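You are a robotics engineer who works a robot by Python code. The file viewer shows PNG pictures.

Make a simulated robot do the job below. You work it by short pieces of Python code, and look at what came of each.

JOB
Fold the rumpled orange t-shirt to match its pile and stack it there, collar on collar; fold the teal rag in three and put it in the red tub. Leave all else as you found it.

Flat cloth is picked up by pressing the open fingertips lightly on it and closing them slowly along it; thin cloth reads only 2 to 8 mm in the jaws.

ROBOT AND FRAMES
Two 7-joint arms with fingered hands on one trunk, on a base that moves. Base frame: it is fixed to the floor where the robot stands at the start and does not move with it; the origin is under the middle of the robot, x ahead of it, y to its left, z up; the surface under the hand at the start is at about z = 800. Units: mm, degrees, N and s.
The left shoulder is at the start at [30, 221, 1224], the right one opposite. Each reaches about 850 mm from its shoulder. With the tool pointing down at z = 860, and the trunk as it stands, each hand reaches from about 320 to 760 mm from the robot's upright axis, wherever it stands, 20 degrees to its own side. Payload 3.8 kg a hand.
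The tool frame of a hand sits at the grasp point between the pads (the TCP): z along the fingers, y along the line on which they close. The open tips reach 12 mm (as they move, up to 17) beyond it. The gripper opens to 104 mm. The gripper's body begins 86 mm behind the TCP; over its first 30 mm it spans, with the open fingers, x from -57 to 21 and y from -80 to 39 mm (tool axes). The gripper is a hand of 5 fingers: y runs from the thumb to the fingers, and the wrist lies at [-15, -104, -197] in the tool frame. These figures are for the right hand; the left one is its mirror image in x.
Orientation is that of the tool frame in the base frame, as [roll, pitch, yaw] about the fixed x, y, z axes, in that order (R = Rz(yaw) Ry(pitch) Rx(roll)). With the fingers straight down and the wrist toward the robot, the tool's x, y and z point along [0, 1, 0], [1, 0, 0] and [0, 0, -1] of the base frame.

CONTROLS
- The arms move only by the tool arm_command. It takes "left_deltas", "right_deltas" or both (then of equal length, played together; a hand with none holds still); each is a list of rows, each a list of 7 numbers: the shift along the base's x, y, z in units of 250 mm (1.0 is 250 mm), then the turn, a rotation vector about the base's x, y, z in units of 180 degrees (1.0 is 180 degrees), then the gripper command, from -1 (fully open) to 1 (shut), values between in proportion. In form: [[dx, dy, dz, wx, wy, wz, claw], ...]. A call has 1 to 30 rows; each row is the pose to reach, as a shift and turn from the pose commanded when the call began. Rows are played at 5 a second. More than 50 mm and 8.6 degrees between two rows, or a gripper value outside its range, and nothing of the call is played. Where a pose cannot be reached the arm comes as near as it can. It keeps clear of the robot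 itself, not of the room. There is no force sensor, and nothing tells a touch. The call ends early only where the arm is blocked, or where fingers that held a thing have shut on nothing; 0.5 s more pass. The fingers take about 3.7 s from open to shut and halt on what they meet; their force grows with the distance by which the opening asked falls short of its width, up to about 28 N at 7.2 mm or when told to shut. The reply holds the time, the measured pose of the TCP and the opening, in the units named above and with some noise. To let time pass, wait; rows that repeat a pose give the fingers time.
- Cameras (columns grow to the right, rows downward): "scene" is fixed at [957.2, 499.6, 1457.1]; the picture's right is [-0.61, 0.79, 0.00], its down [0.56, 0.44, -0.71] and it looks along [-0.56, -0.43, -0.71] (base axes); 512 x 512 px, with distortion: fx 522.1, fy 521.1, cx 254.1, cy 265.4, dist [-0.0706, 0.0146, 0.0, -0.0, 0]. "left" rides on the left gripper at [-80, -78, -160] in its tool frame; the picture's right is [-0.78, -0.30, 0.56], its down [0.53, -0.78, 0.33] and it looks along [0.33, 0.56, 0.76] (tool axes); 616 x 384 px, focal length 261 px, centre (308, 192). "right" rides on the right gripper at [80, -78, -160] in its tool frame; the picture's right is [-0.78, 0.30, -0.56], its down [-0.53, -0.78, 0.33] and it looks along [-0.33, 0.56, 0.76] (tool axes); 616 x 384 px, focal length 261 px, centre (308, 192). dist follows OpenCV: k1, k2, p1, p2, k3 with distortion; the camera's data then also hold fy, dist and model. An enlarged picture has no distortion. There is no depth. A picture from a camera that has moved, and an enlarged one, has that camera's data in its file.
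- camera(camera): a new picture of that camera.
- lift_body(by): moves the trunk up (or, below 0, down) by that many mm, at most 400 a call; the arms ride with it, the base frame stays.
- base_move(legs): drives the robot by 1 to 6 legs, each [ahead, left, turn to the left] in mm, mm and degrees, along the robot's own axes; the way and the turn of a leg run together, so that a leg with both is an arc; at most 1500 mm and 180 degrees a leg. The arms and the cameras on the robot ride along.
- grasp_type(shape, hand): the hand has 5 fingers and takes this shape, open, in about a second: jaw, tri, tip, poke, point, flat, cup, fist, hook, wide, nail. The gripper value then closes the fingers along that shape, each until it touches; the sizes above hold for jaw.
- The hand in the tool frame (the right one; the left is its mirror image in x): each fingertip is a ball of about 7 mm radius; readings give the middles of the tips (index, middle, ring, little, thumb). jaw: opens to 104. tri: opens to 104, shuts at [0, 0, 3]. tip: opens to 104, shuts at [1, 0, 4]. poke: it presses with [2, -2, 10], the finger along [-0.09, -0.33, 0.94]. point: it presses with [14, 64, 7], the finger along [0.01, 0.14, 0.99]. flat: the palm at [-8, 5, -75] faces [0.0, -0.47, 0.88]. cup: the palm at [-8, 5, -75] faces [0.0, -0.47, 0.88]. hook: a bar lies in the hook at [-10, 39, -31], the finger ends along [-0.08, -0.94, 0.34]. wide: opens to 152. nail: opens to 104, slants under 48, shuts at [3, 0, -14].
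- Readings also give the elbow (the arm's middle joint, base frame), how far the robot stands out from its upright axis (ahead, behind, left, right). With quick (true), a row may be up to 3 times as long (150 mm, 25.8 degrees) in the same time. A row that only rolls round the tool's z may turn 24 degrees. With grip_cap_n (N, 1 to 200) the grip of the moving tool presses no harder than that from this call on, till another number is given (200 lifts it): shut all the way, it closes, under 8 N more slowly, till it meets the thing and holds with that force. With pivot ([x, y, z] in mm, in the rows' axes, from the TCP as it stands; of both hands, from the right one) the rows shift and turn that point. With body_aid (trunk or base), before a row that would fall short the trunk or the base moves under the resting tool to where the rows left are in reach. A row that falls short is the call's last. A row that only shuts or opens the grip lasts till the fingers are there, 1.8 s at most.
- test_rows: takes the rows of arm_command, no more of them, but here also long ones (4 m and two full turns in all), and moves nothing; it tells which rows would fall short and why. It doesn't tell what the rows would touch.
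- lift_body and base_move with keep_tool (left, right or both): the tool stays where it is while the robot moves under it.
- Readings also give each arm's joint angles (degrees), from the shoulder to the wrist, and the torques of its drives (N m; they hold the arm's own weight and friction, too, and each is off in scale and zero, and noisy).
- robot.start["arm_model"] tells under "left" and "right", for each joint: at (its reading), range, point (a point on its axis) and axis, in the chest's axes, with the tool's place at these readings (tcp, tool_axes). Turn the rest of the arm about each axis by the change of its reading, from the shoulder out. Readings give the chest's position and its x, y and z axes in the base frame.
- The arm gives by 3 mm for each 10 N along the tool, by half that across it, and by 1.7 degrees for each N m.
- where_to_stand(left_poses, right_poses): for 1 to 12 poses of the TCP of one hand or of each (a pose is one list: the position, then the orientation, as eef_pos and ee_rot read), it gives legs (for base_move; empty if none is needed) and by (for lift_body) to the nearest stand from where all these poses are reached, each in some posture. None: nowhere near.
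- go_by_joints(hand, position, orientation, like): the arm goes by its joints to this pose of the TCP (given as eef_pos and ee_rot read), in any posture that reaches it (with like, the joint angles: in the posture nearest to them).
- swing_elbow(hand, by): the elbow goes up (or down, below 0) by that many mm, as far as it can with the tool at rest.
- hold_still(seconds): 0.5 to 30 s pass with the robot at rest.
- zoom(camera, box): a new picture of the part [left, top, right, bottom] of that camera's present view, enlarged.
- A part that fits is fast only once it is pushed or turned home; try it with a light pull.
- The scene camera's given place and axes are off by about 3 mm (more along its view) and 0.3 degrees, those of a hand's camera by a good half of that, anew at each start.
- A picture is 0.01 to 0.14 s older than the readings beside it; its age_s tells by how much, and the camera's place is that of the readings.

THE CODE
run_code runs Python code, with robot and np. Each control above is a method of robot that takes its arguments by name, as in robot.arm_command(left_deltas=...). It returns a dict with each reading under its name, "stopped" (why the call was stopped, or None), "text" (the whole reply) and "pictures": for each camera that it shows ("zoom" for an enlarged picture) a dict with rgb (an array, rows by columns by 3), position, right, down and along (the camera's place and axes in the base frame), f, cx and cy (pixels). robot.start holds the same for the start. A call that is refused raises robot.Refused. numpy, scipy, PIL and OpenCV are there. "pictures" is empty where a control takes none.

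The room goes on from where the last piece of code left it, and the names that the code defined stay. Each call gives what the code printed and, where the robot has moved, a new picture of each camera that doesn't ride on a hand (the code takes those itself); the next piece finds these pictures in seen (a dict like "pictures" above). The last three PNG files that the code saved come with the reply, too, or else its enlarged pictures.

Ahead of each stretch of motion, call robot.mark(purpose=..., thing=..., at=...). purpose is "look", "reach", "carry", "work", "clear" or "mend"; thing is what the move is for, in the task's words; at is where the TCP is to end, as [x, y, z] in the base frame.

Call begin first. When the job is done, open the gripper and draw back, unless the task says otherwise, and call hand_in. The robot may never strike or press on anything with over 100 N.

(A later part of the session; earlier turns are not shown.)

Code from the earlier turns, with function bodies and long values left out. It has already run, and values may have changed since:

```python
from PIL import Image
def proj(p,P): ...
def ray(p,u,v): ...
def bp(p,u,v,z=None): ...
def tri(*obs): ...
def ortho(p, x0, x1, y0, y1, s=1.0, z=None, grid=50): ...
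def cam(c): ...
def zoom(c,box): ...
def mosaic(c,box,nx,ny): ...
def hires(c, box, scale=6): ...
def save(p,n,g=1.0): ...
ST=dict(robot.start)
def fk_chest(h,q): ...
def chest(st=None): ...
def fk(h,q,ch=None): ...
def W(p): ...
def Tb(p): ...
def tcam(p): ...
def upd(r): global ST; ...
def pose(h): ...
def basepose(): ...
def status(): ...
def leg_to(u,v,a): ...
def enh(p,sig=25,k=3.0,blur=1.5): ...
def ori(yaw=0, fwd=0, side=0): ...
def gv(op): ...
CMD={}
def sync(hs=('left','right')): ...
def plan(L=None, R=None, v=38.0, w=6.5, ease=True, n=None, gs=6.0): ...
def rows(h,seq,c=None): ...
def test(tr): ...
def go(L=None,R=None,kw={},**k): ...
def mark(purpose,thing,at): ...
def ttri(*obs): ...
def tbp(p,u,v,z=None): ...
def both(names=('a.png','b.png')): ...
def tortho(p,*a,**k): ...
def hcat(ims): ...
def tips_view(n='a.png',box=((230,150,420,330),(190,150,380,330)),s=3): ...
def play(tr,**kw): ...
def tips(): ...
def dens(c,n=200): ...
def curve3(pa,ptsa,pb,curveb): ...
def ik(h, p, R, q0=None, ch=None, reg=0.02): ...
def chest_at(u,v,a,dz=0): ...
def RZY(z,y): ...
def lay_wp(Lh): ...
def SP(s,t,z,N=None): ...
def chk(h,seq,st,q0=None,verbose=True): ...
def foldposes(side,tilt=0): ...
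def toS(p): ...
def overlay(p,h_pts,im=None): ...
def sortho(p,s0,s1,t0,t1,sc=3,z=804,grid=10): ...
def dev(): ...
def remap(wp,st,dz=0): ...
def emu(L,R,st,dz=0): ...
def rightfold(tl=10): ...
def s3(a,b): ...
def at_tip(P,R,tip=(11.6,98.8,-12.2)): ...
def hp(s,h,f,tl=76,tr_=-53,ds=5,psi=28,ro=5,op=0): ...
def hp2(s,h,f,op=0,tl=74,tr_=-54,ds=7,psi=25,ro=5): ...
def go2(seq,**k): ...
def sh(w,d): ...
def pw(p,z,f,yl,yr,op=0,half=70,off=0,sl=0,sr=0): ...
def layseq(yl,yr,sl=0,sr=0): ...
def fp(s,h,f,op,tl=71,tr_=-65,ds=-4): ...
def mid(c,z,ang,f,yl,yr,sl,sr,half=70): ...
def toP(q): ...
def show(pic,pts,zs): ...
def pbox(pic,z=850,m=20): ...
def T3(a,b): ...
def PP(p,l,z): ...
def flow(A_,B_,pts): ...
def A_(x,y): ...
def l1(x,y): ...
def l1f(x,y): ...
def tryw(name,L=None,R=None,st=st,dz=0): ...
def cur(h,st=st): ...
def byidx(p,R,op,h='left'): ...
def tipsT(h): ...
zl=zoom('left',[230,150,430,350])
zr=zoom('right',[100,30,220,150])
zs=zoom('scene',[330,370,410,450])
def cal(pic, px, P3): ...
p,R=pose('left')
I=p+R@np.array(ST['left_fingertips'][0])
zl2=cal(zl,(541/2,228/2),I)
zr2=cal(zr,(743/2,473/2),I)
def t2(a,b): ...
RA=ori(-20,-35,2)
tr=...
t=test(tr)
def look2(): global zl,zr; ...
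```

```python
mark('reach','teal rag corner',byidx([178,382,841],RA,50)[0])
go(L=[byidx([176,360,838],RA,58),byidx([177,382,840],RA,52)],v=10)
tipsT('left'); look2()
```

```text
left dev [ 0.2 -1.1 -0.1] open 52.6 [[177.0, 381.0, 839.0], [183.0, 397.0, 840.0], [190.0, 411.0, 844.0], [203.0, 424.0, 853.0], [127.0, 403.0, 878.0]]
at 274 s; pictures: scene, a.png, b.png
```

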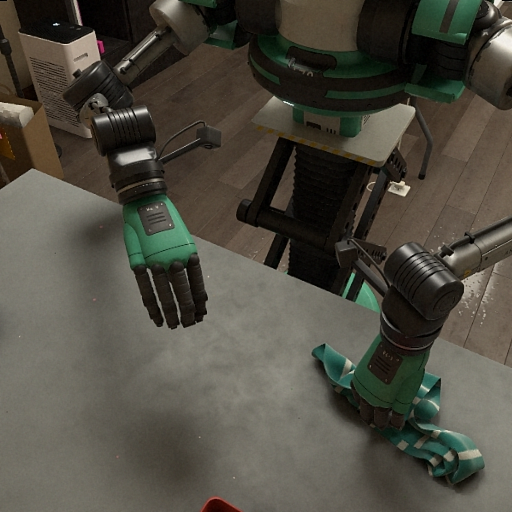

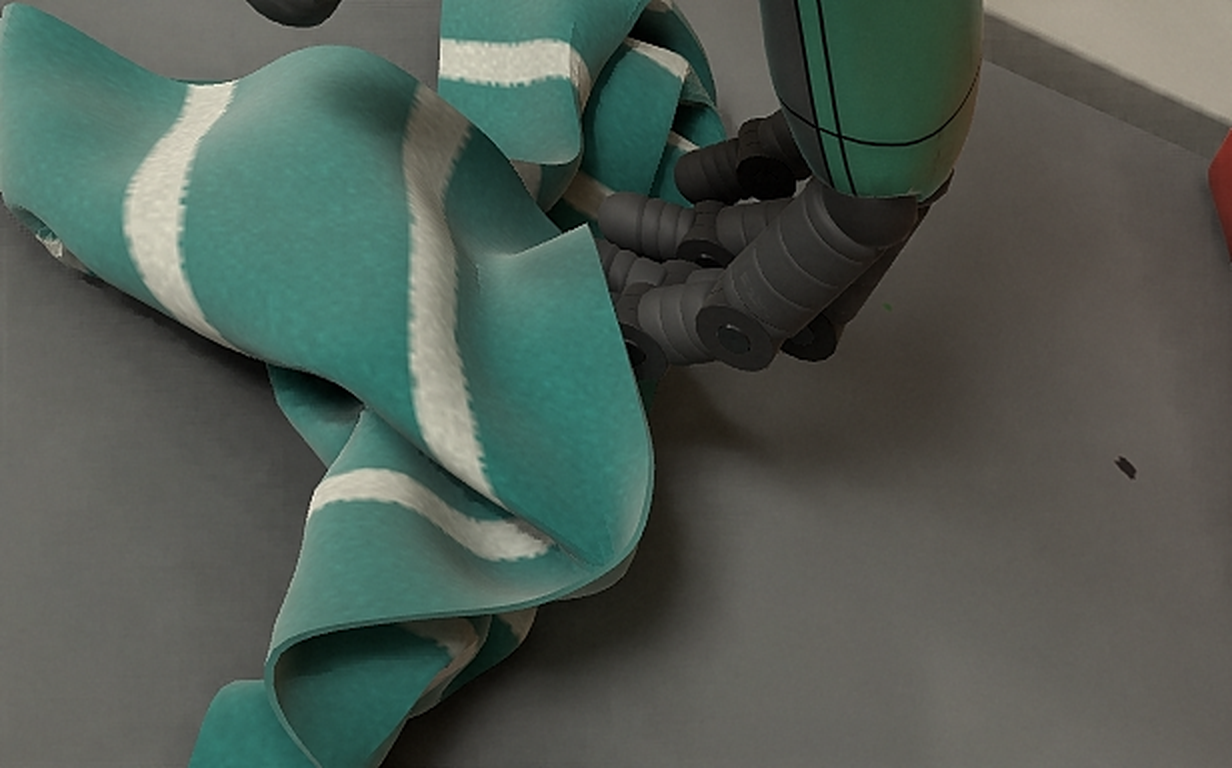

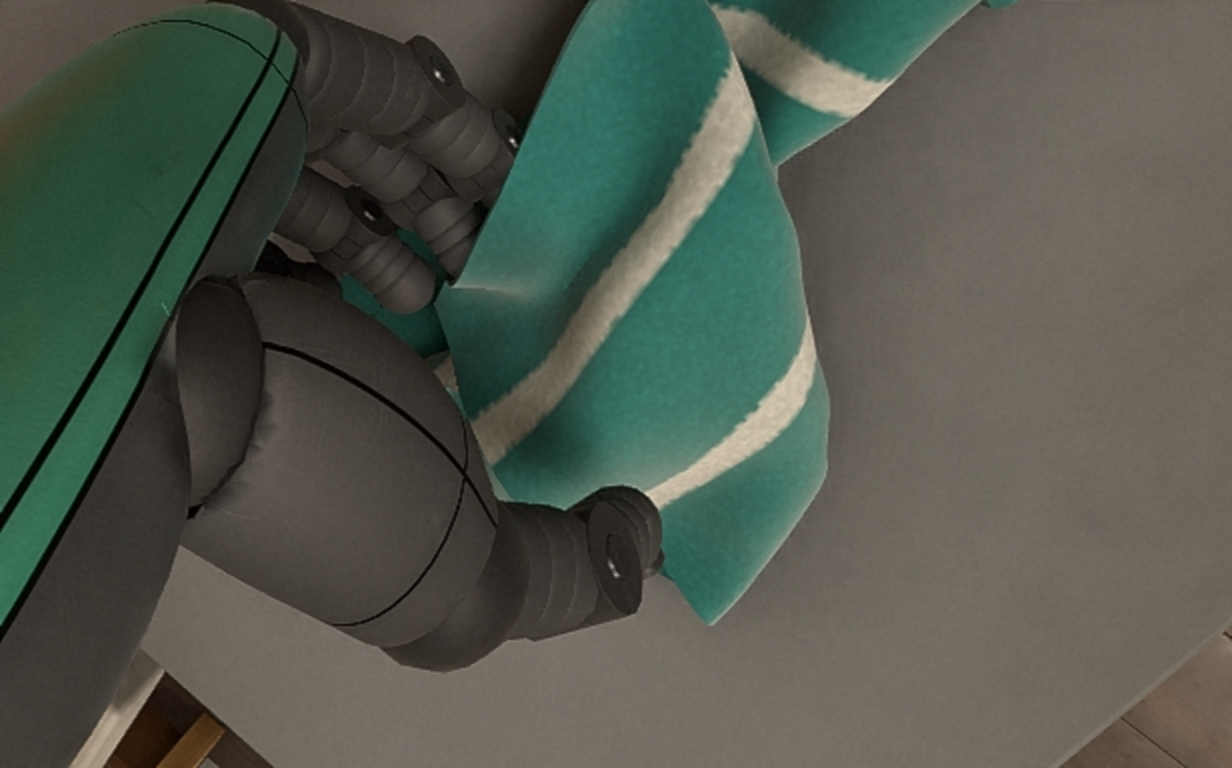

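```python
tr=plan(L=[byidx([174,386,841],RA,36),byidx([172,387,845],RA,14),byidx([173,387,849],RA,0)],v=10,gs=4.5,ease=False); play(tr)
tipsT('left')
p0=CMD['left'][0].copy()
mark('work','teal rag',[200,330,1230])
go(L=[(p0+[5,-3,60],ori(-18,-24),0)],v=20)
tipsT('left'); look2()
```

```text
left dev [-0.2 -1.5  0.4] open 2.5 [[173.0, 385.0, 849.0], [175.0, 402.0, 851.0], [181.0, 419.0, 858.0], [195.0, 430.0, 866.0], [162.0, 396.0, 861.0]]
left dev [ 0.1 -0.3  0.7] open 0.0 [[181.0, 380.0, 908.0], [178.0, 399.0, 913.0], [184.0, 417.0, 916.0], [196.0, 429.0, 927.0], [174.0, 388.0, 916.0]]
at 279 s; pictures: scene, a.png, b.png
```

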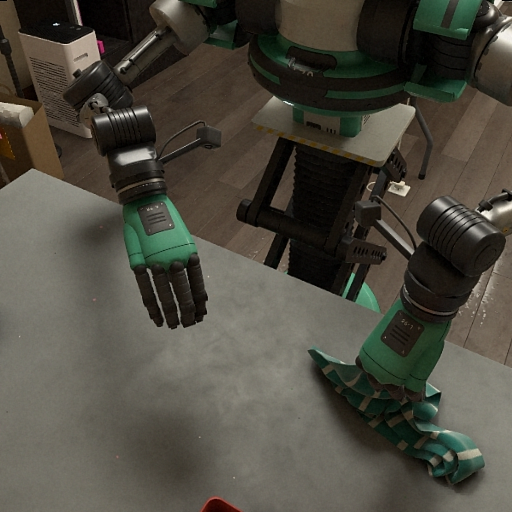

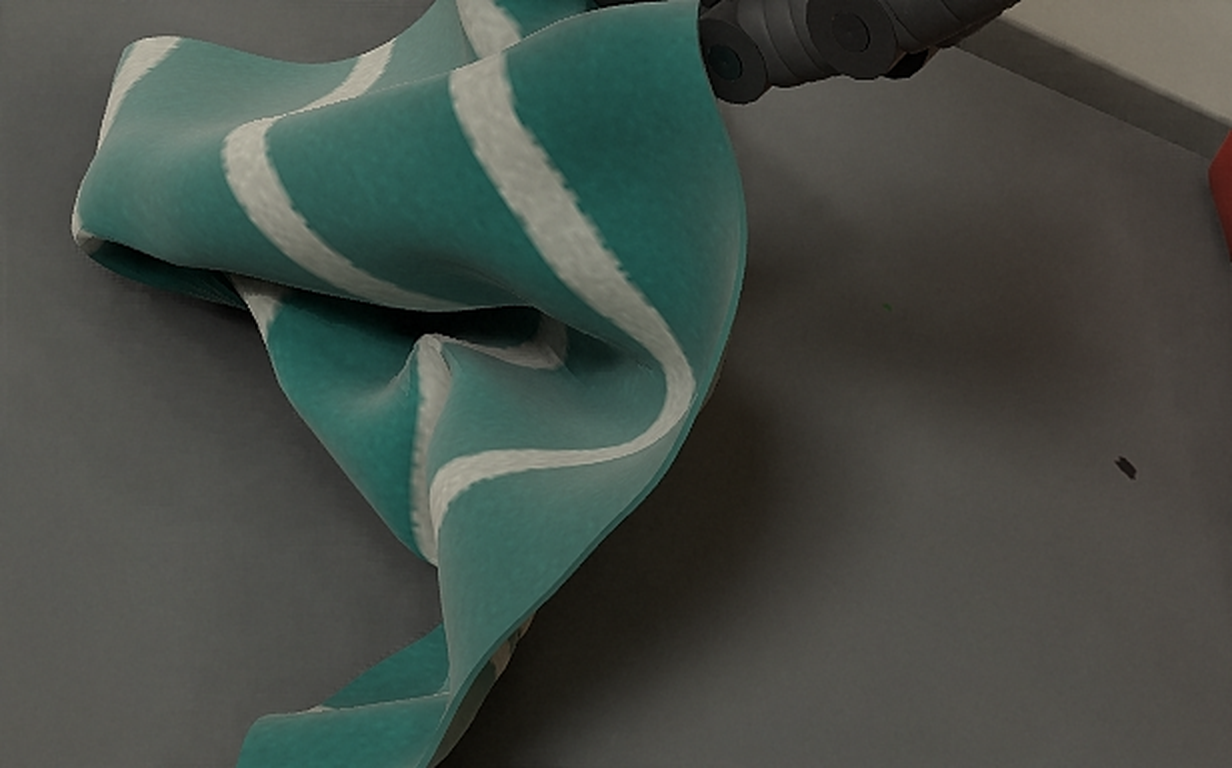

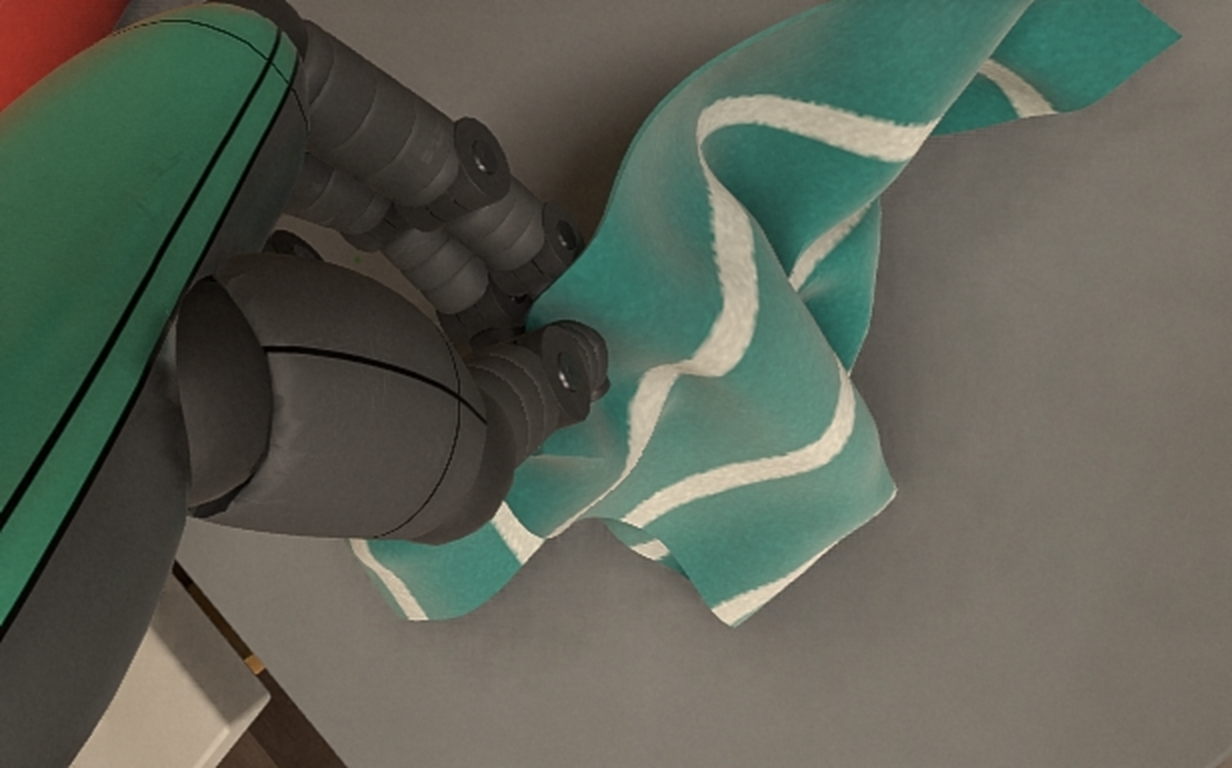

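```python
go(L=[([185,365,1030],ori(-15,0),0),([215,330,1200],ori(-12,25),0)],v=28)
status()
P=both(); zs=zoom('scene',[200,200,512,512]); Image.fromarray(zs['rgb']).resize((1024,1024),Image.LANCZOS).save('c.png')
```

```text
left [ 215.2  329.1 1201.3] [1.552e+02 1.000e-01 7.800e+01] open 0.0 q [102.0, 76.8, -61.3, 119.6, 74.5, -65.4, 34.5] elbow [-169.  574. 1176.]
right [249.9 129.4 960.3] [169.9   0.  145.2] open 44.5 q [67.7, 22.9, -55.3, 93.5, 60.6, -64.1, 1.7] elbow [  -8. -238. 1031.]
base [-306.5   72.5   -0. ] chest [-298.   74. 1160.] [0.9832, 0.1262, -0.1321] t 281.9 stopped None
at 285 s; pictures: scene, a.png, b.png, c.png
```

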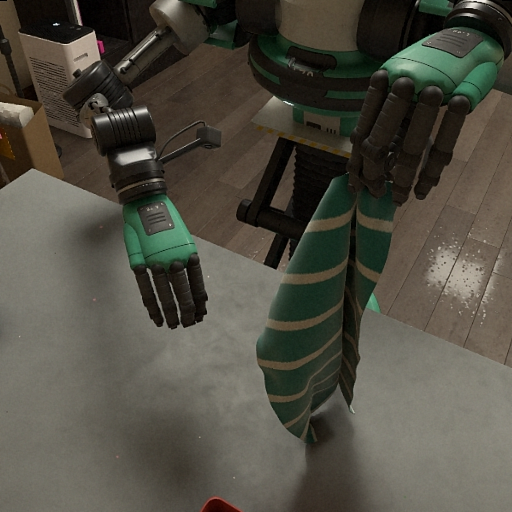

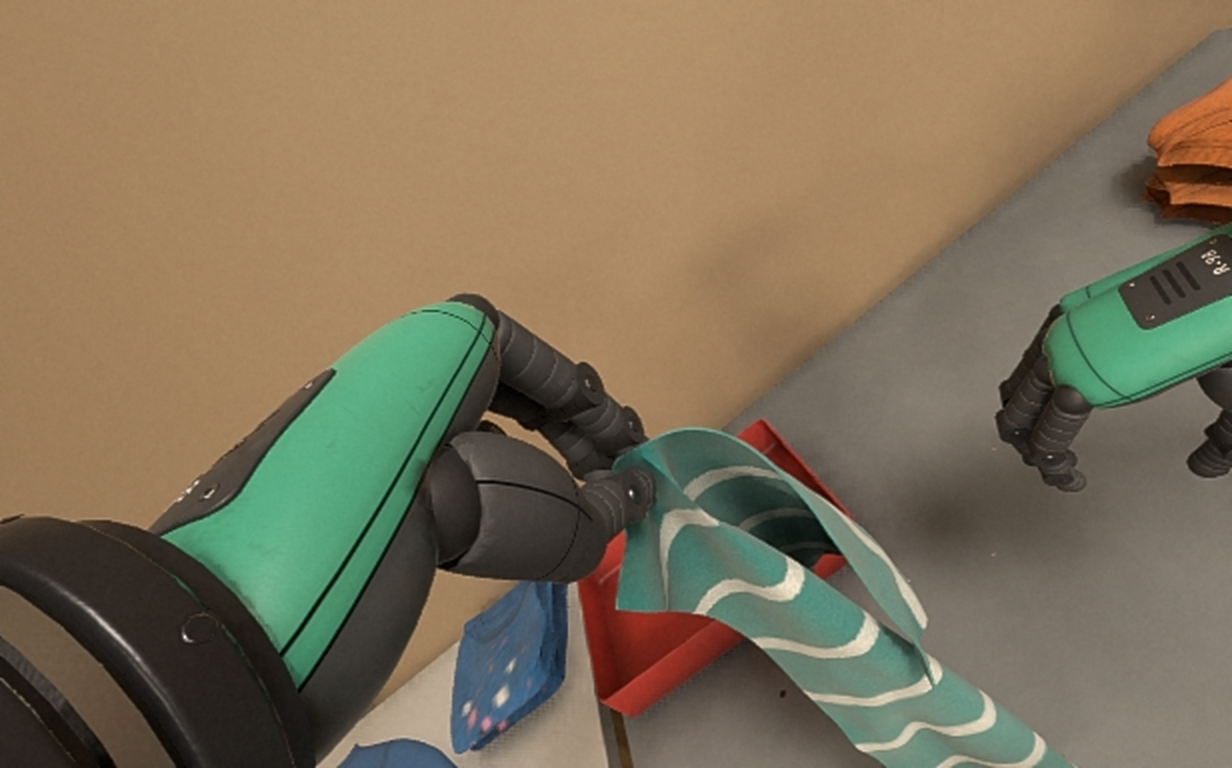

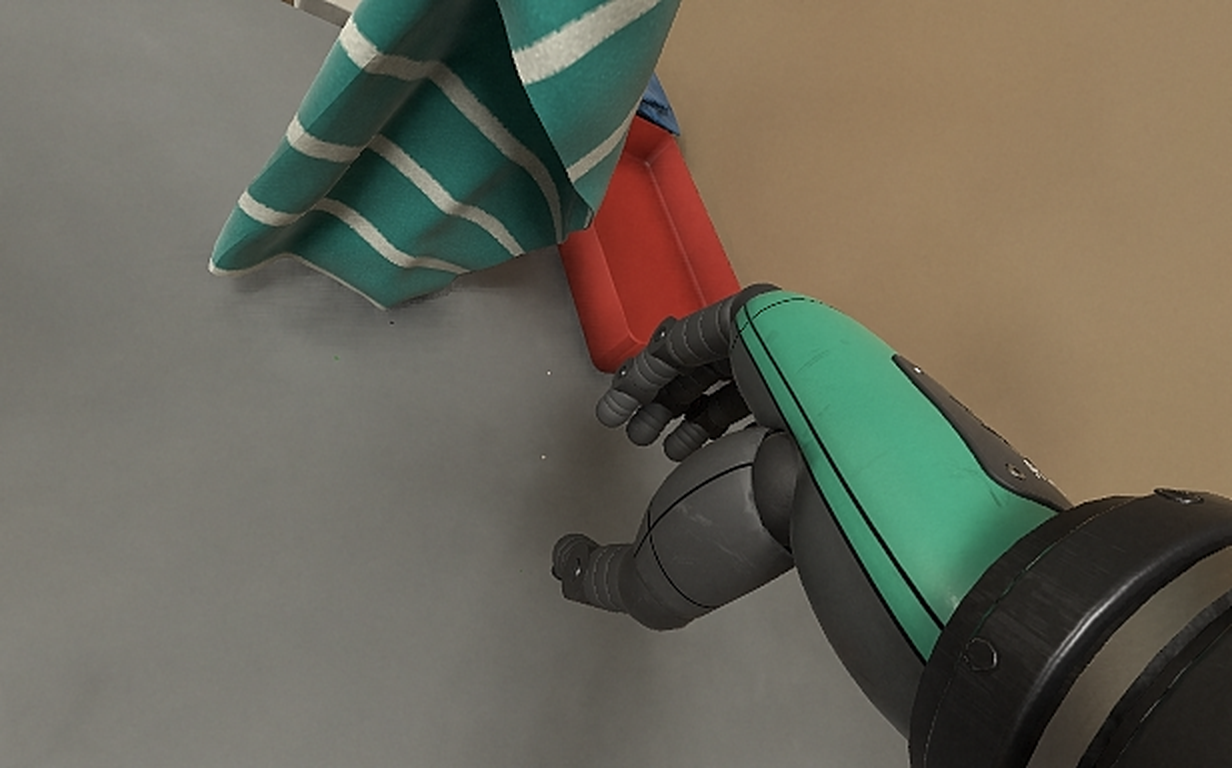

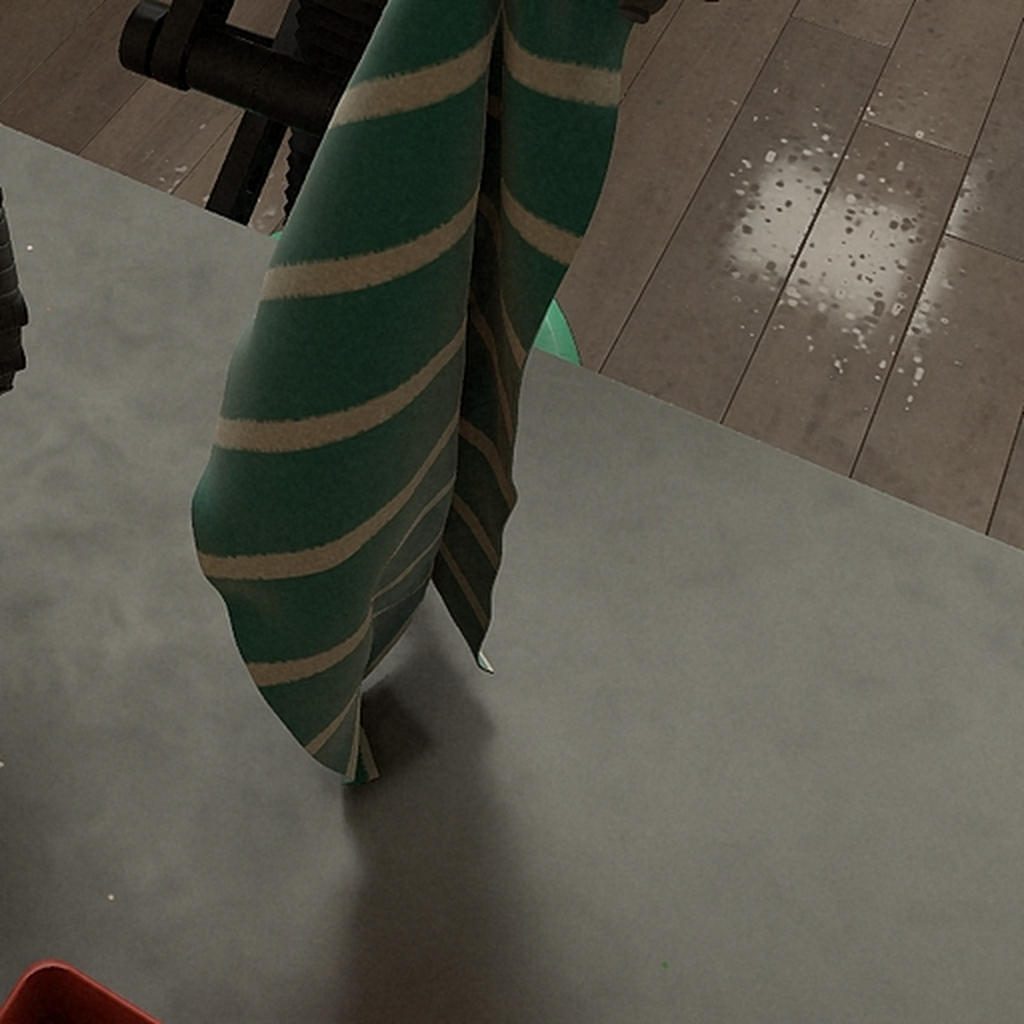

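```python
zl=zoom('left',[300,200,500,384]); zr=zoom('right',[90,0,360,170]); zs=zoom('scene',[230,160,420,450])
Image.fromarray(zl['rgb']).resize((1232,768),Image.LANCZOS).save('a.png');Image.fromarray(zr['rgb']).resize((1232,768),Image.LANCZOS).save('b.png')
Image.fromarray((255*(zs['rgb']/255.)**0.7).astype(np.uint8)).resize((1024,1024),Image.LANCZOS).save('c.png')
print(Tb(zl['position']),Tb(zr['position'])); print(robot.hold_still.__doc__ if hasattr(robot.hold_still,'__doc__') else '')
```

```text
[  63.02007462  279.20016152 1313.        ] [ 124.05030134   89.8490553  1104.6       ]
None
at 287 s; pictures: a.png, b.png, c.png
```

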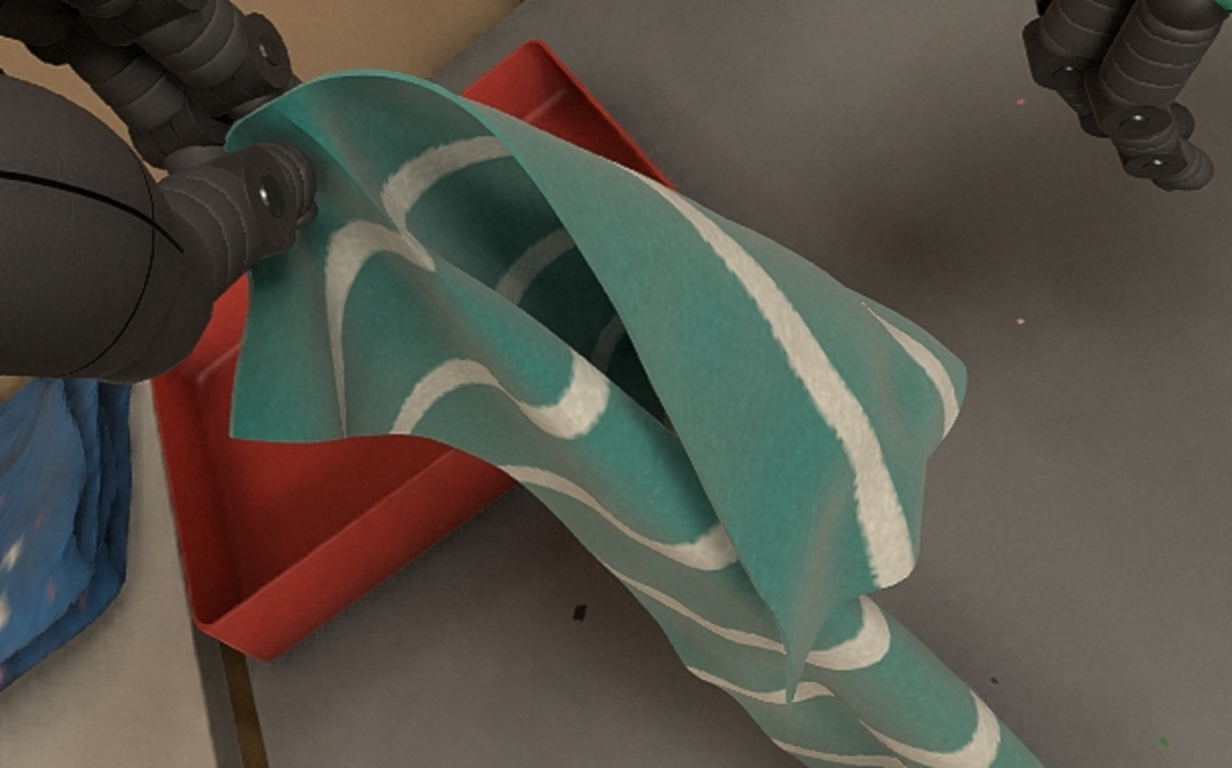

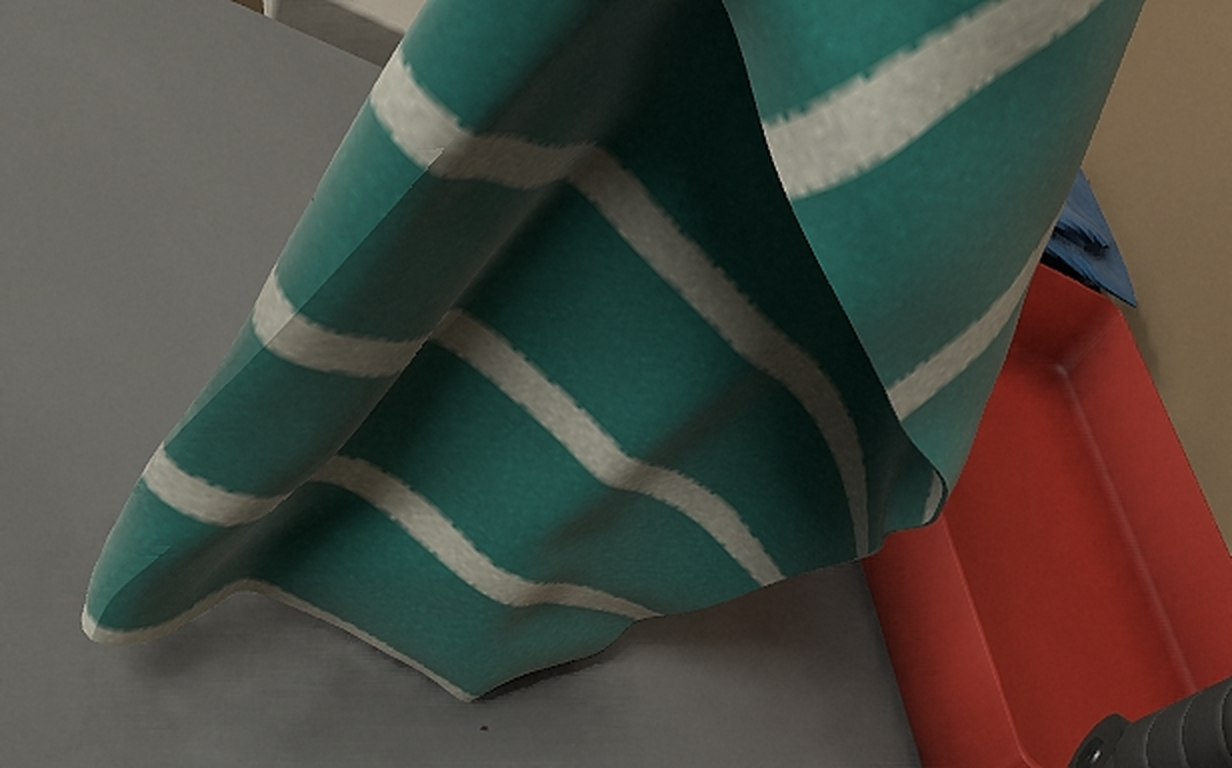

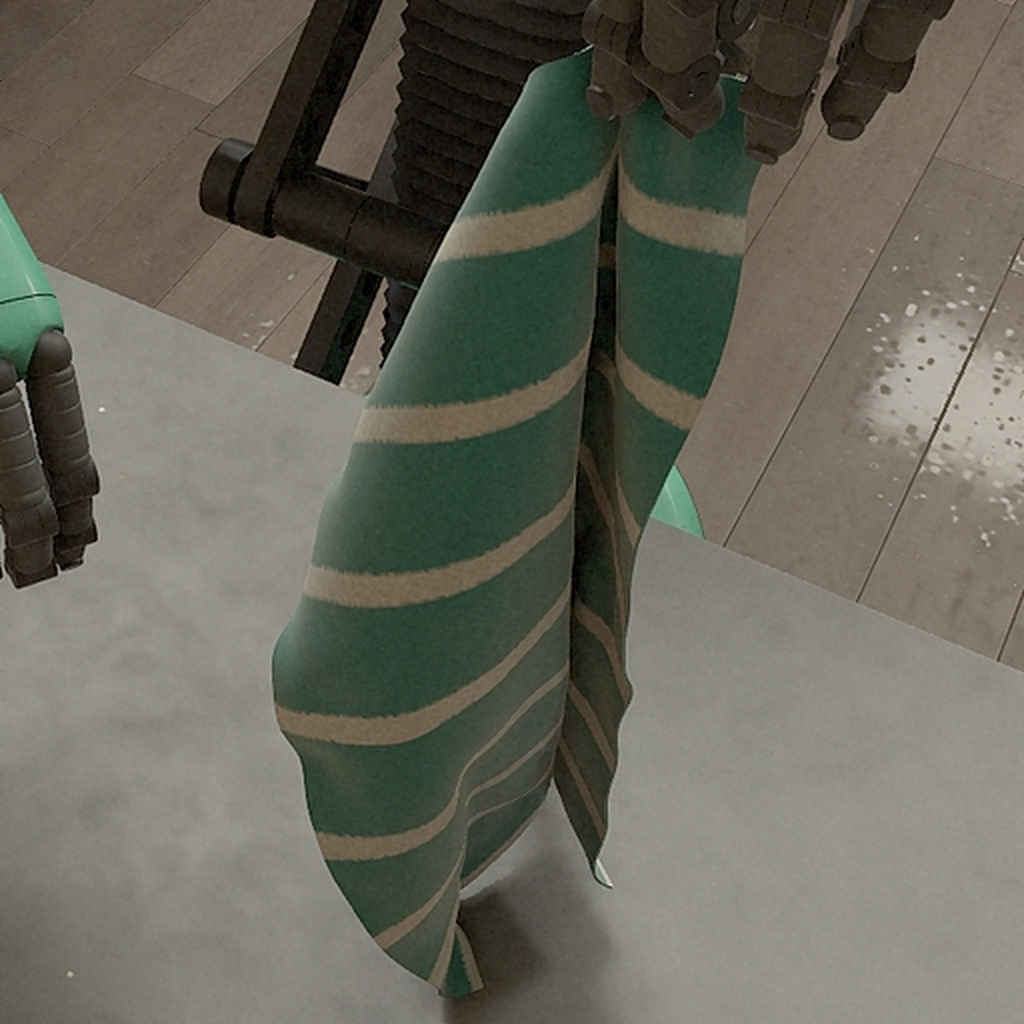

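```python
def t2(a,b): return ttri((zl,a[0]/2,a[1]/2),(zr,b[0]/2,b[1]/2))
s1a=t2((875,586),(765,125)); s1b=t2((912,572),(792,200)); s2=t2((944,438),(889,393)); print(s1a,s1b,s2)
c=Tb(zl['position']); d=tbp(zl,790/2,703/2,1000)-c; d/=np.linalg.norm(d)
for t in range(280,400,15):
    q=c+t*d; print(t,q.round(),'to s1',np.linalg.norm(q-s1a[0]).round(),'to pinch',np.linalg.norm(q-pose('left')[0]).round(), 'right px',np.round(np.array(proj(zr,W(q)))*2),'scene',np.round(np.array(proj(zs,W(q)))*2))
print('C',ttri((zr,470/2,701/2),(zs,440/2,995/2)))
print('D?',ttri((zs,612/2,886/2),(zr,90/2,640/2)))
```

```text
(array([ 212. ,  295.1, 1001.7]), array([15.5, 15.5])) (array([214.8, 285. , 996.7]), array([18., 18.])) (array([237. , 256.6, 986.9]), array([15.2, 15.2]))
280 [ 164.  323. 1056.] to s1 77.0 to pinch 154.0 right px [ 457. -616.] scene [629. 355.]
295 [ 170.  325. 1042.] to s1 65.0 to pinch 166.0 right px [ 466. -456.] scene [623. 399.]
310 [ 175.  327. 1028.] to s1 55.0 to pinch 178.0 right px [ 474. -321.] scene [617. 442.]
325 [ 181.  330. 1014.] to s1 48.0 to pinch 190.0 right px [ 481. -205.] scene [612. 484.]
340 [ 186.  332. 1000.] to s1 45.0 to pinch 203.0 right px [ 486. -106.] scene [606. 525.]
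355 [191. 334. 987.] to s1 47.0 to pinch 216.0 right px [491. -19.] scene [600. 566.]
370 [197. 336. 973.] to s1 53.0 to pinch 229.0 right px [496.  58.] scene [595. 606.]
385 [202. 339. 959.] to s1 62.0 to pinch 243.0 right px [499. 126.] scene [589. 645.]
C (array([251.4, 324.7, 778.3]), array([3.2, 3.2]))
D? (array([154.1, 358.7, 742. ]), array([0.2, 0.2]))
at 287 s; pictures: none, as the robot has not moved
```

```python
print(t2((944,438),(765,125)),t2((957,415),(792,200)))
for px in [(875,586),(912,572),(944,438)]:
    d=tbp(zl,px[0]/2,px[1]/2,1000)-c; d/=np.linalg.norm(d); print(px)
    for t in range(260,400,20):
        q=c+t*d; print('  ',t,q.round(),'to pinch',np.linalg.norm(q-pose('left')[0]).round(), 'right px',np.round(np.array(proj(zr,W(q)))*2),'scene',np.round(np.array(proj(zs,W(q)))*2))
print('s3',ttri((zr,895/2,405/2),(zs,305/2,585/2)),'s4',ttri((zr,895/2,405/2),(zs,277/2,715/2)), ttri((zr,928/2,520/2),(zs,277/2,715/2)), ttri((zr,862/2,557/2),(zs,320/2,848/2)),ttri((zr,772/2,582/2),(zs,382/2,942/2)))
zl_b=zoom('left',[300,200,500,384]); print(np.abs(zl_b['rgb'].astype(int)-zl['rgb']).mean())
Image.fromarray(zl_b['rgb']).resize((1232,768),Image.LANCZOS).save('a.png')
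```

```text
(array([ 208.7,  263.2, 1019.7]), array([3.1, 3.1])) (array([ 214.3,  256.8, 1014.3]), array([3.5, 3.5]))
(875, 586)
   260 [ 165.  294. 1074.] to pinch 141.0 right px [ 549. -729.] scene [553. 281.]
   280 [ 173.  296. 1056.] to pinch 155.0 right px [ 558. -462.] scene [540. 340.]
   300 [ 181.  297. 1038.] to pinch 171.0 right px [ 566. -256.] scene [527. 397.]
   320 [ 188.  298. 1019.] to pinch 187.0 right px [572. -90.] scene [514. 452.]
   340 [ 196.  299. 1001.] to pinch 204.0 right px [576.  45.] scene [502. 506.]
   360 [204. 300. 982.] to pinch 221.0 right px [580. 157.] scene [490. 558.]
   380 [212. 301. 964.] to pinch 239.0 right px [584. 252.] scene [478. 610.]
(912, 572)
   260 [ 164.  288. 1073.] to pinch 144.0 right px [ 547. -702.] scene [534. 274.]
   280 [ 172.  288. 1055.] to pinch 158.0 right px [ 556. -431.] scene [520. 331.]
   300 [ 179.  289. 1037.] to pinch 173.0 right px [ 564. -222.] scene [506. 387.]
   320 [ 187.  289. 1018.] to pinch 189.0 right px [570. -55.] scene [492. 442.]
   340 [ 195.  290. 1000.] to pinch 206.0 right px [575.  82.] scene [479. 495.]
   360 [203. 291. 981.] to pinch 224.0 right px [579. 195.] scene [466. 546.]
   380 [210. 291. 963.] to pinch 241.0 right px [582. 291.] scene [453. 597.]
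(944, 438)
   260 [ 176.  267. 1079.] to pinch 142.0 right px [ 724. -583.] scene [460. 261.]
   280 [ 185.  266. 1061.] to pinch 156.0 right px [ 723. -313.] scene [441. 318.]
   300 [ 194.  265. 1043.] to pinch 172.0 right px [ 723. -105.] scene [422. 374.]
   320 [ 203.  264. 1025.] to pinch 188.0 right px [722.  61.] scene [404. 428.]
   340 [ 211.  263. 1007.] to pinch 205.0 right px [722. 196.] scene [386. 481.]
   360 [220. 262. 989.] to pinch 222.0 right px [721. 309.] scene [369. 532.]
   380 [229. 262. 971.] to pinch 240.0 right px [721. 403.] scene [352. 582.]
s3 (array([252.5, 254.5, 990.4]), array([1.9, 1.9])) s4 (array([280. , 272.1, 970.7]), array([8.9, 8.9])) (array([283.4, 261.4, 960.9]), array([2.5, 2.5])) (array([298.1, 286.7, 921.7]), array([2.7, 2.7])) (array([298.5, 311.1, 881.6]), array([3.7, 3.7]))
4.9397405979437226
at 287 s; pictures: a.png
```

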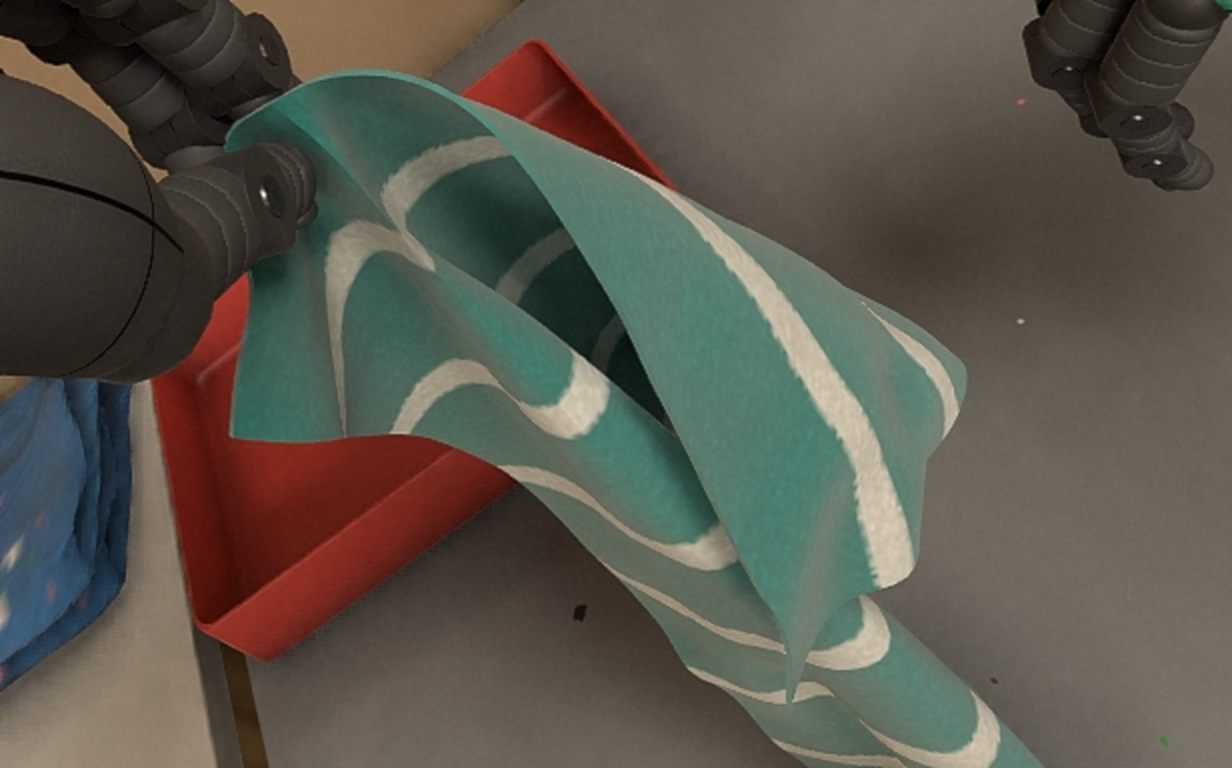

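```python
print([(j['range']) for j in robot.start['arm_model']['left']['joints']] if 'joints' in robot.start['arm_model']['left'] else robot.start['arm_model']['left'])
for pos in ([300,260,1240],[340,200,1240]):
  for y,f,s in [(25,20,45),(25,40,45),(40,30,45),(30,30,60),(10,50,60),(50,30,30)]:
    print(pos,(y,f,s),test(plan(L=[(pos,ori(y,f,s),0)]))[:200])
```

```text
{'at': [-14.88, 44.1, 36.26, 127.21, 53.99, -83.79, 4.68], 'range': [[-66.0, 170.0], [-23.0, 147.0], [-147.0, 147.0], [2.0, 144.0], [-164.0, 164.0], [-115.0, 115.0], [-172.0, 172.0]], 'point': [[39.8, 151.9, 0.3], [39.8, 220.9, 0.3], [23.7, 281.9, -60.5], [12.2, 436.8, -196.7], [109.3, 452.1, -149.6], [291.4, 433.6, -22.1], [327.6, 433.6, -63.5]], 'axis': [[0.0, -1.0, -0.0001], [0.9665, 0.0, -0.2567], [0.1843, -0.6961, 0.6939], [0.4276, -0.5789, -0.6943], [-0.8163, 0.0827, -0.5717], [-0.0628, -0.9965, -0.0545], [-0.6592, 0.0004, 0.7519]], 'slides': [False, False, False, False, False, False, False], 'tcp': [410.1, 418.6, -211.1], 'tool_axes': [[0.0014, 1.0, 0.0007], [0.9973, -0.0015, 0.0739], [0.0739, 0.0006, -0.9973]]}
[300, 260, 1240] (25, 20, 45) every row is in reach
[300, 260, 1240] (25, 40, 45) every row is in reach
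[300, 260, 1240] (40, 30, 45) every row is in reach
[300, 260, 1240] (30, 30, 60) every row is in reach
[300, 260, 1240] (10, 50, 60) every row is in reach
[300, 260, 1240] (50, 30, 30) every row is in reach
[340, 200, 1240] (25, 20, 45) every row is in reach
[340, 200, 1240] (25, 40, 45) every row is in reach
[340, 200, 1240] (40, 30, 45) every row is in reach
[340, 200, 1240] (30, 30, 60) every row is in reach
[340, 200, 1240] (10, 50, 60) every row is in reach
[340, 200, 1240] (50, 30, 30) every row is in reach
at 287 s; pictures: scene
```

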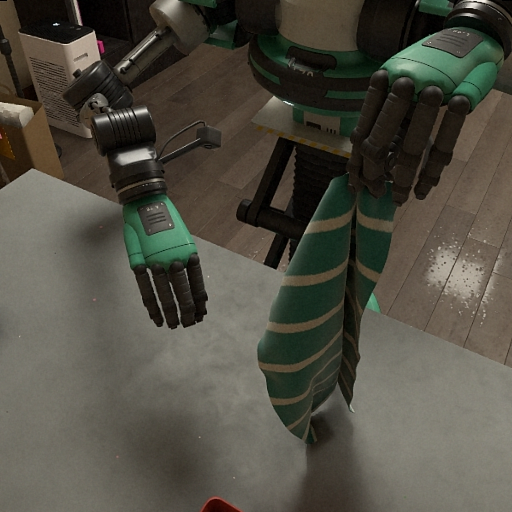

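```python
mark('reach','teal rag second corner',[190,90,1040])
go2([(([270,265,1245],ori(28,25,45),0),([175,70,1040],ori(-25,0,62),46))],v=25,w=6)
status()
P=both(); zs=zoom('scene',[90,130,400,470]); Image.fromarray((255*(zs['rgb']/255.)**0.7).astype(np.uint8)).resize((1024,1024),Image.LANCZOS).save('c.png')
```

```text
left [ 269.7  264.5 1244.9] [154.6 -45.1 118.4] open 0.0 q [126.9, 23.3, -94.9, 86.6, 43.8, -113.9, 40.7] elbow [ -14.  384. 1290.]
right [ 174.5   68.8 1040.3] [179.4 -62.1  65.6] open 45.4 q [26.7, 24.6, -30.2, 137.8, 11.1, -72.8, 97.3] elbow [-145. -255.  907.]
base [-306.5   72.5   -0. ] chest [-298.   73. 1160.] [0.9831, 0.1262, -0.1324] t 290.7 stopped None
at 293 s; pictures: scene, a.png, b.png, c.png
```

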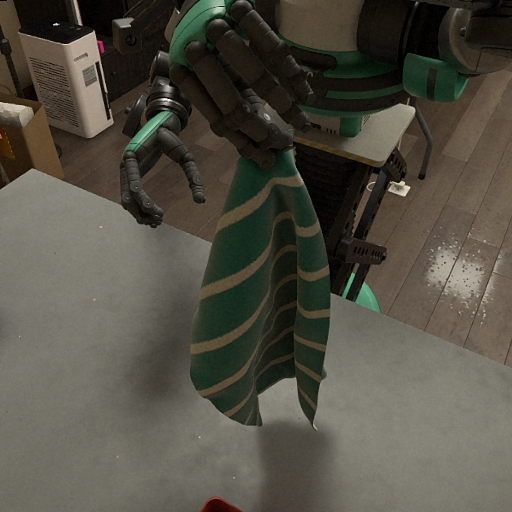

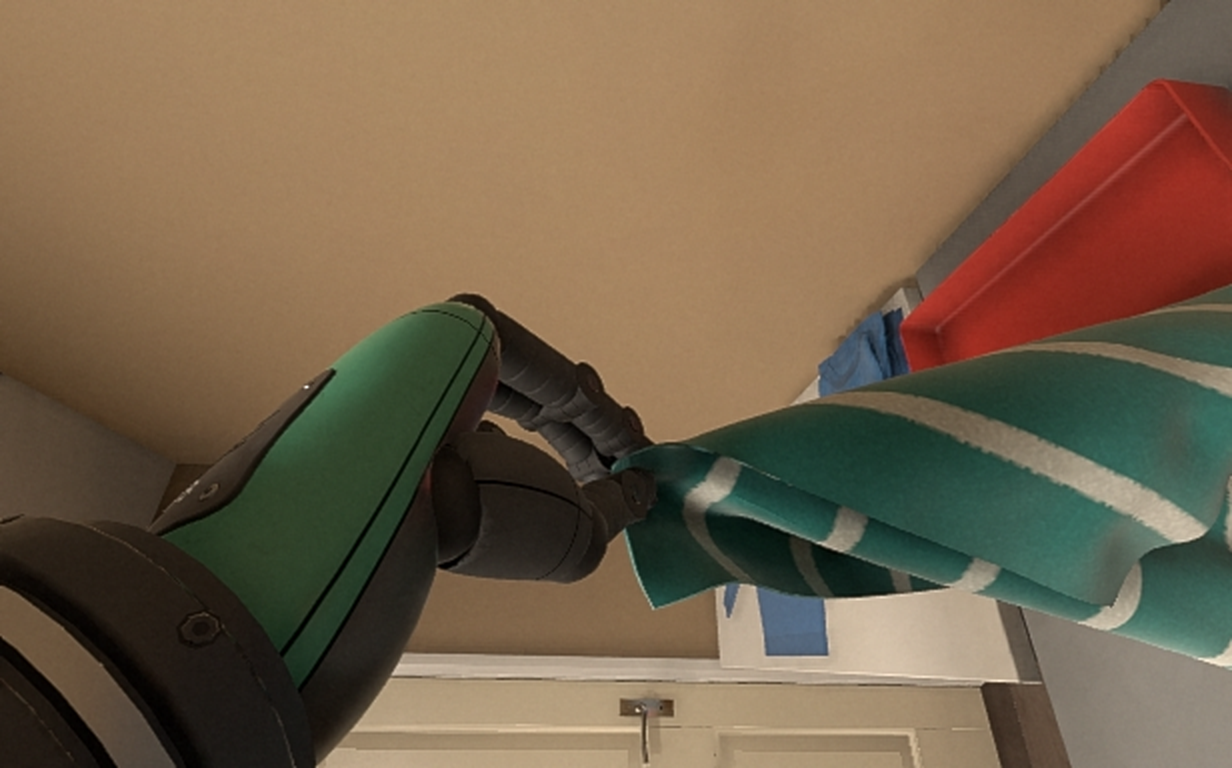

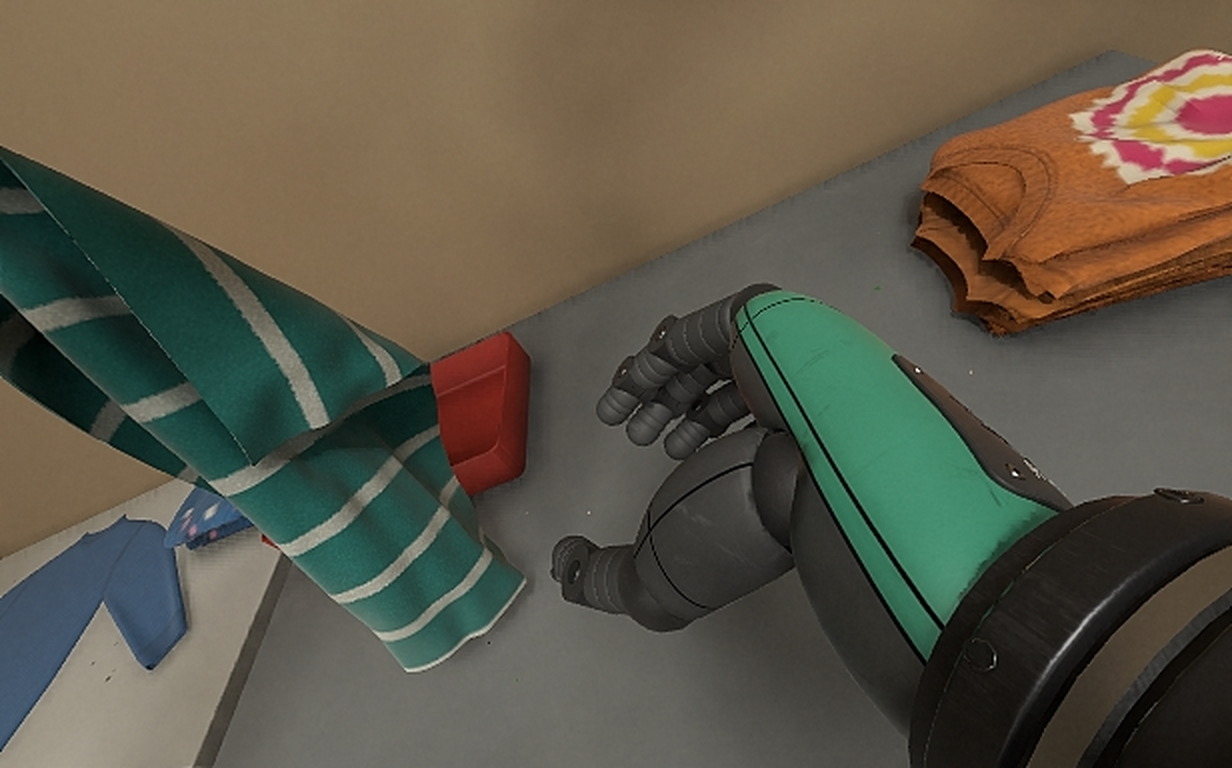

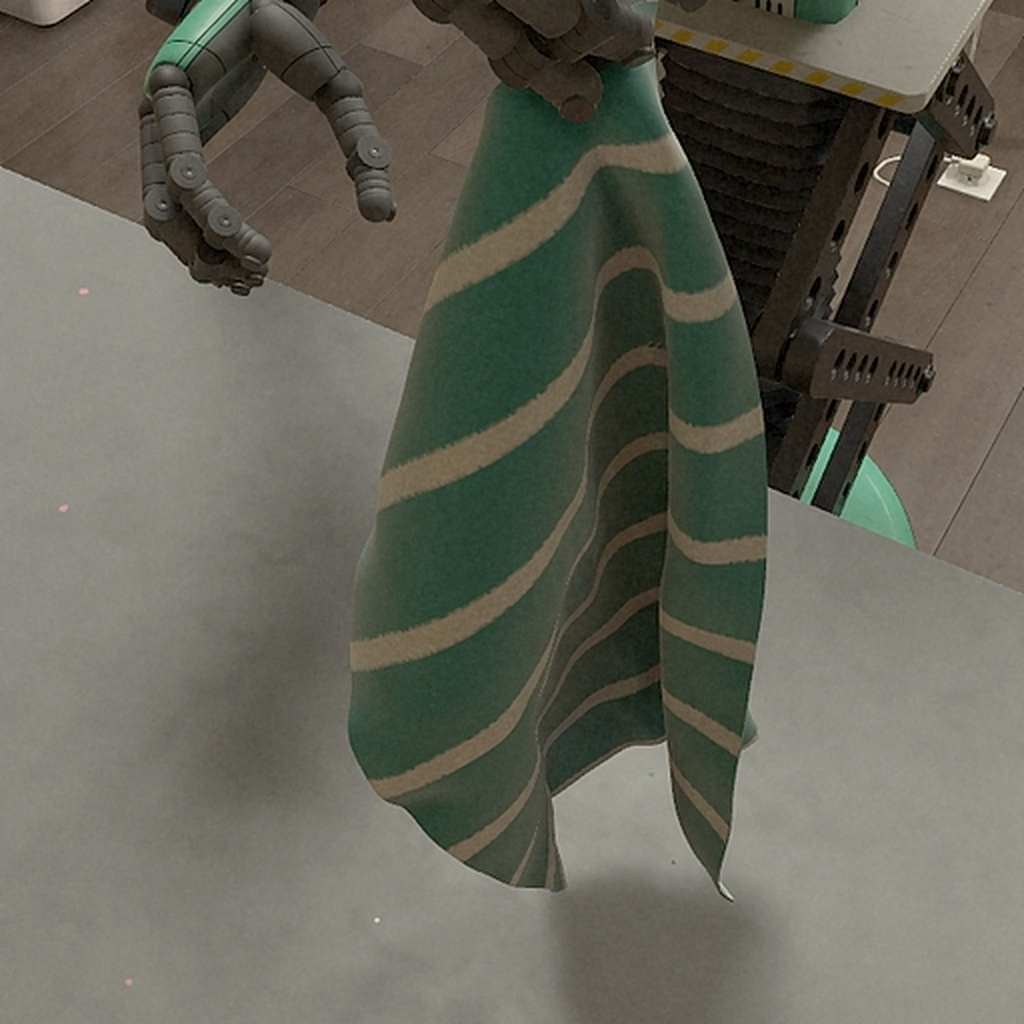

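```python
zl=zoom('left',[420,200,616,340]); zr=zoom('right',[40,130,240,270])
Image.fromarray((255*(zl['rgb']/255.)**0.7).astype(np.uint8)).resize((1232,768),Image.LANCZOS).save('a.png');Image.fromarray((255*(zr['rgb']/255.)**0.7).astype(np.uint8)).resize((1232,768),Image.LANCZOS).save('b.png')
print(Tb(zl['position']),Tb(zr['position']))
for a,b in [((1103,605),(252,465)),((1192,541),(312,428)),((1208,530),(328,421))]:
    print(ttri((P[0],a[0]/2,a[1]/2),(P[1],b[0]/2,b[1]/2)))
```

```text
[ 211.0325119    78.64972295 1266.9       ] [  59.43713872    8.51155339 1185.4       ]
(array([ 236.3,  256.5, 1069.4]), array([7.2, 7.2]))
(array([ 251.9,  226.4, 1063.9]), array([5.3, 5.3]))
(array([ 255. ,  220.6, 1061.9]), array([6.6, 6.6]))
at 293 s; pictures: a.png, b.png
```

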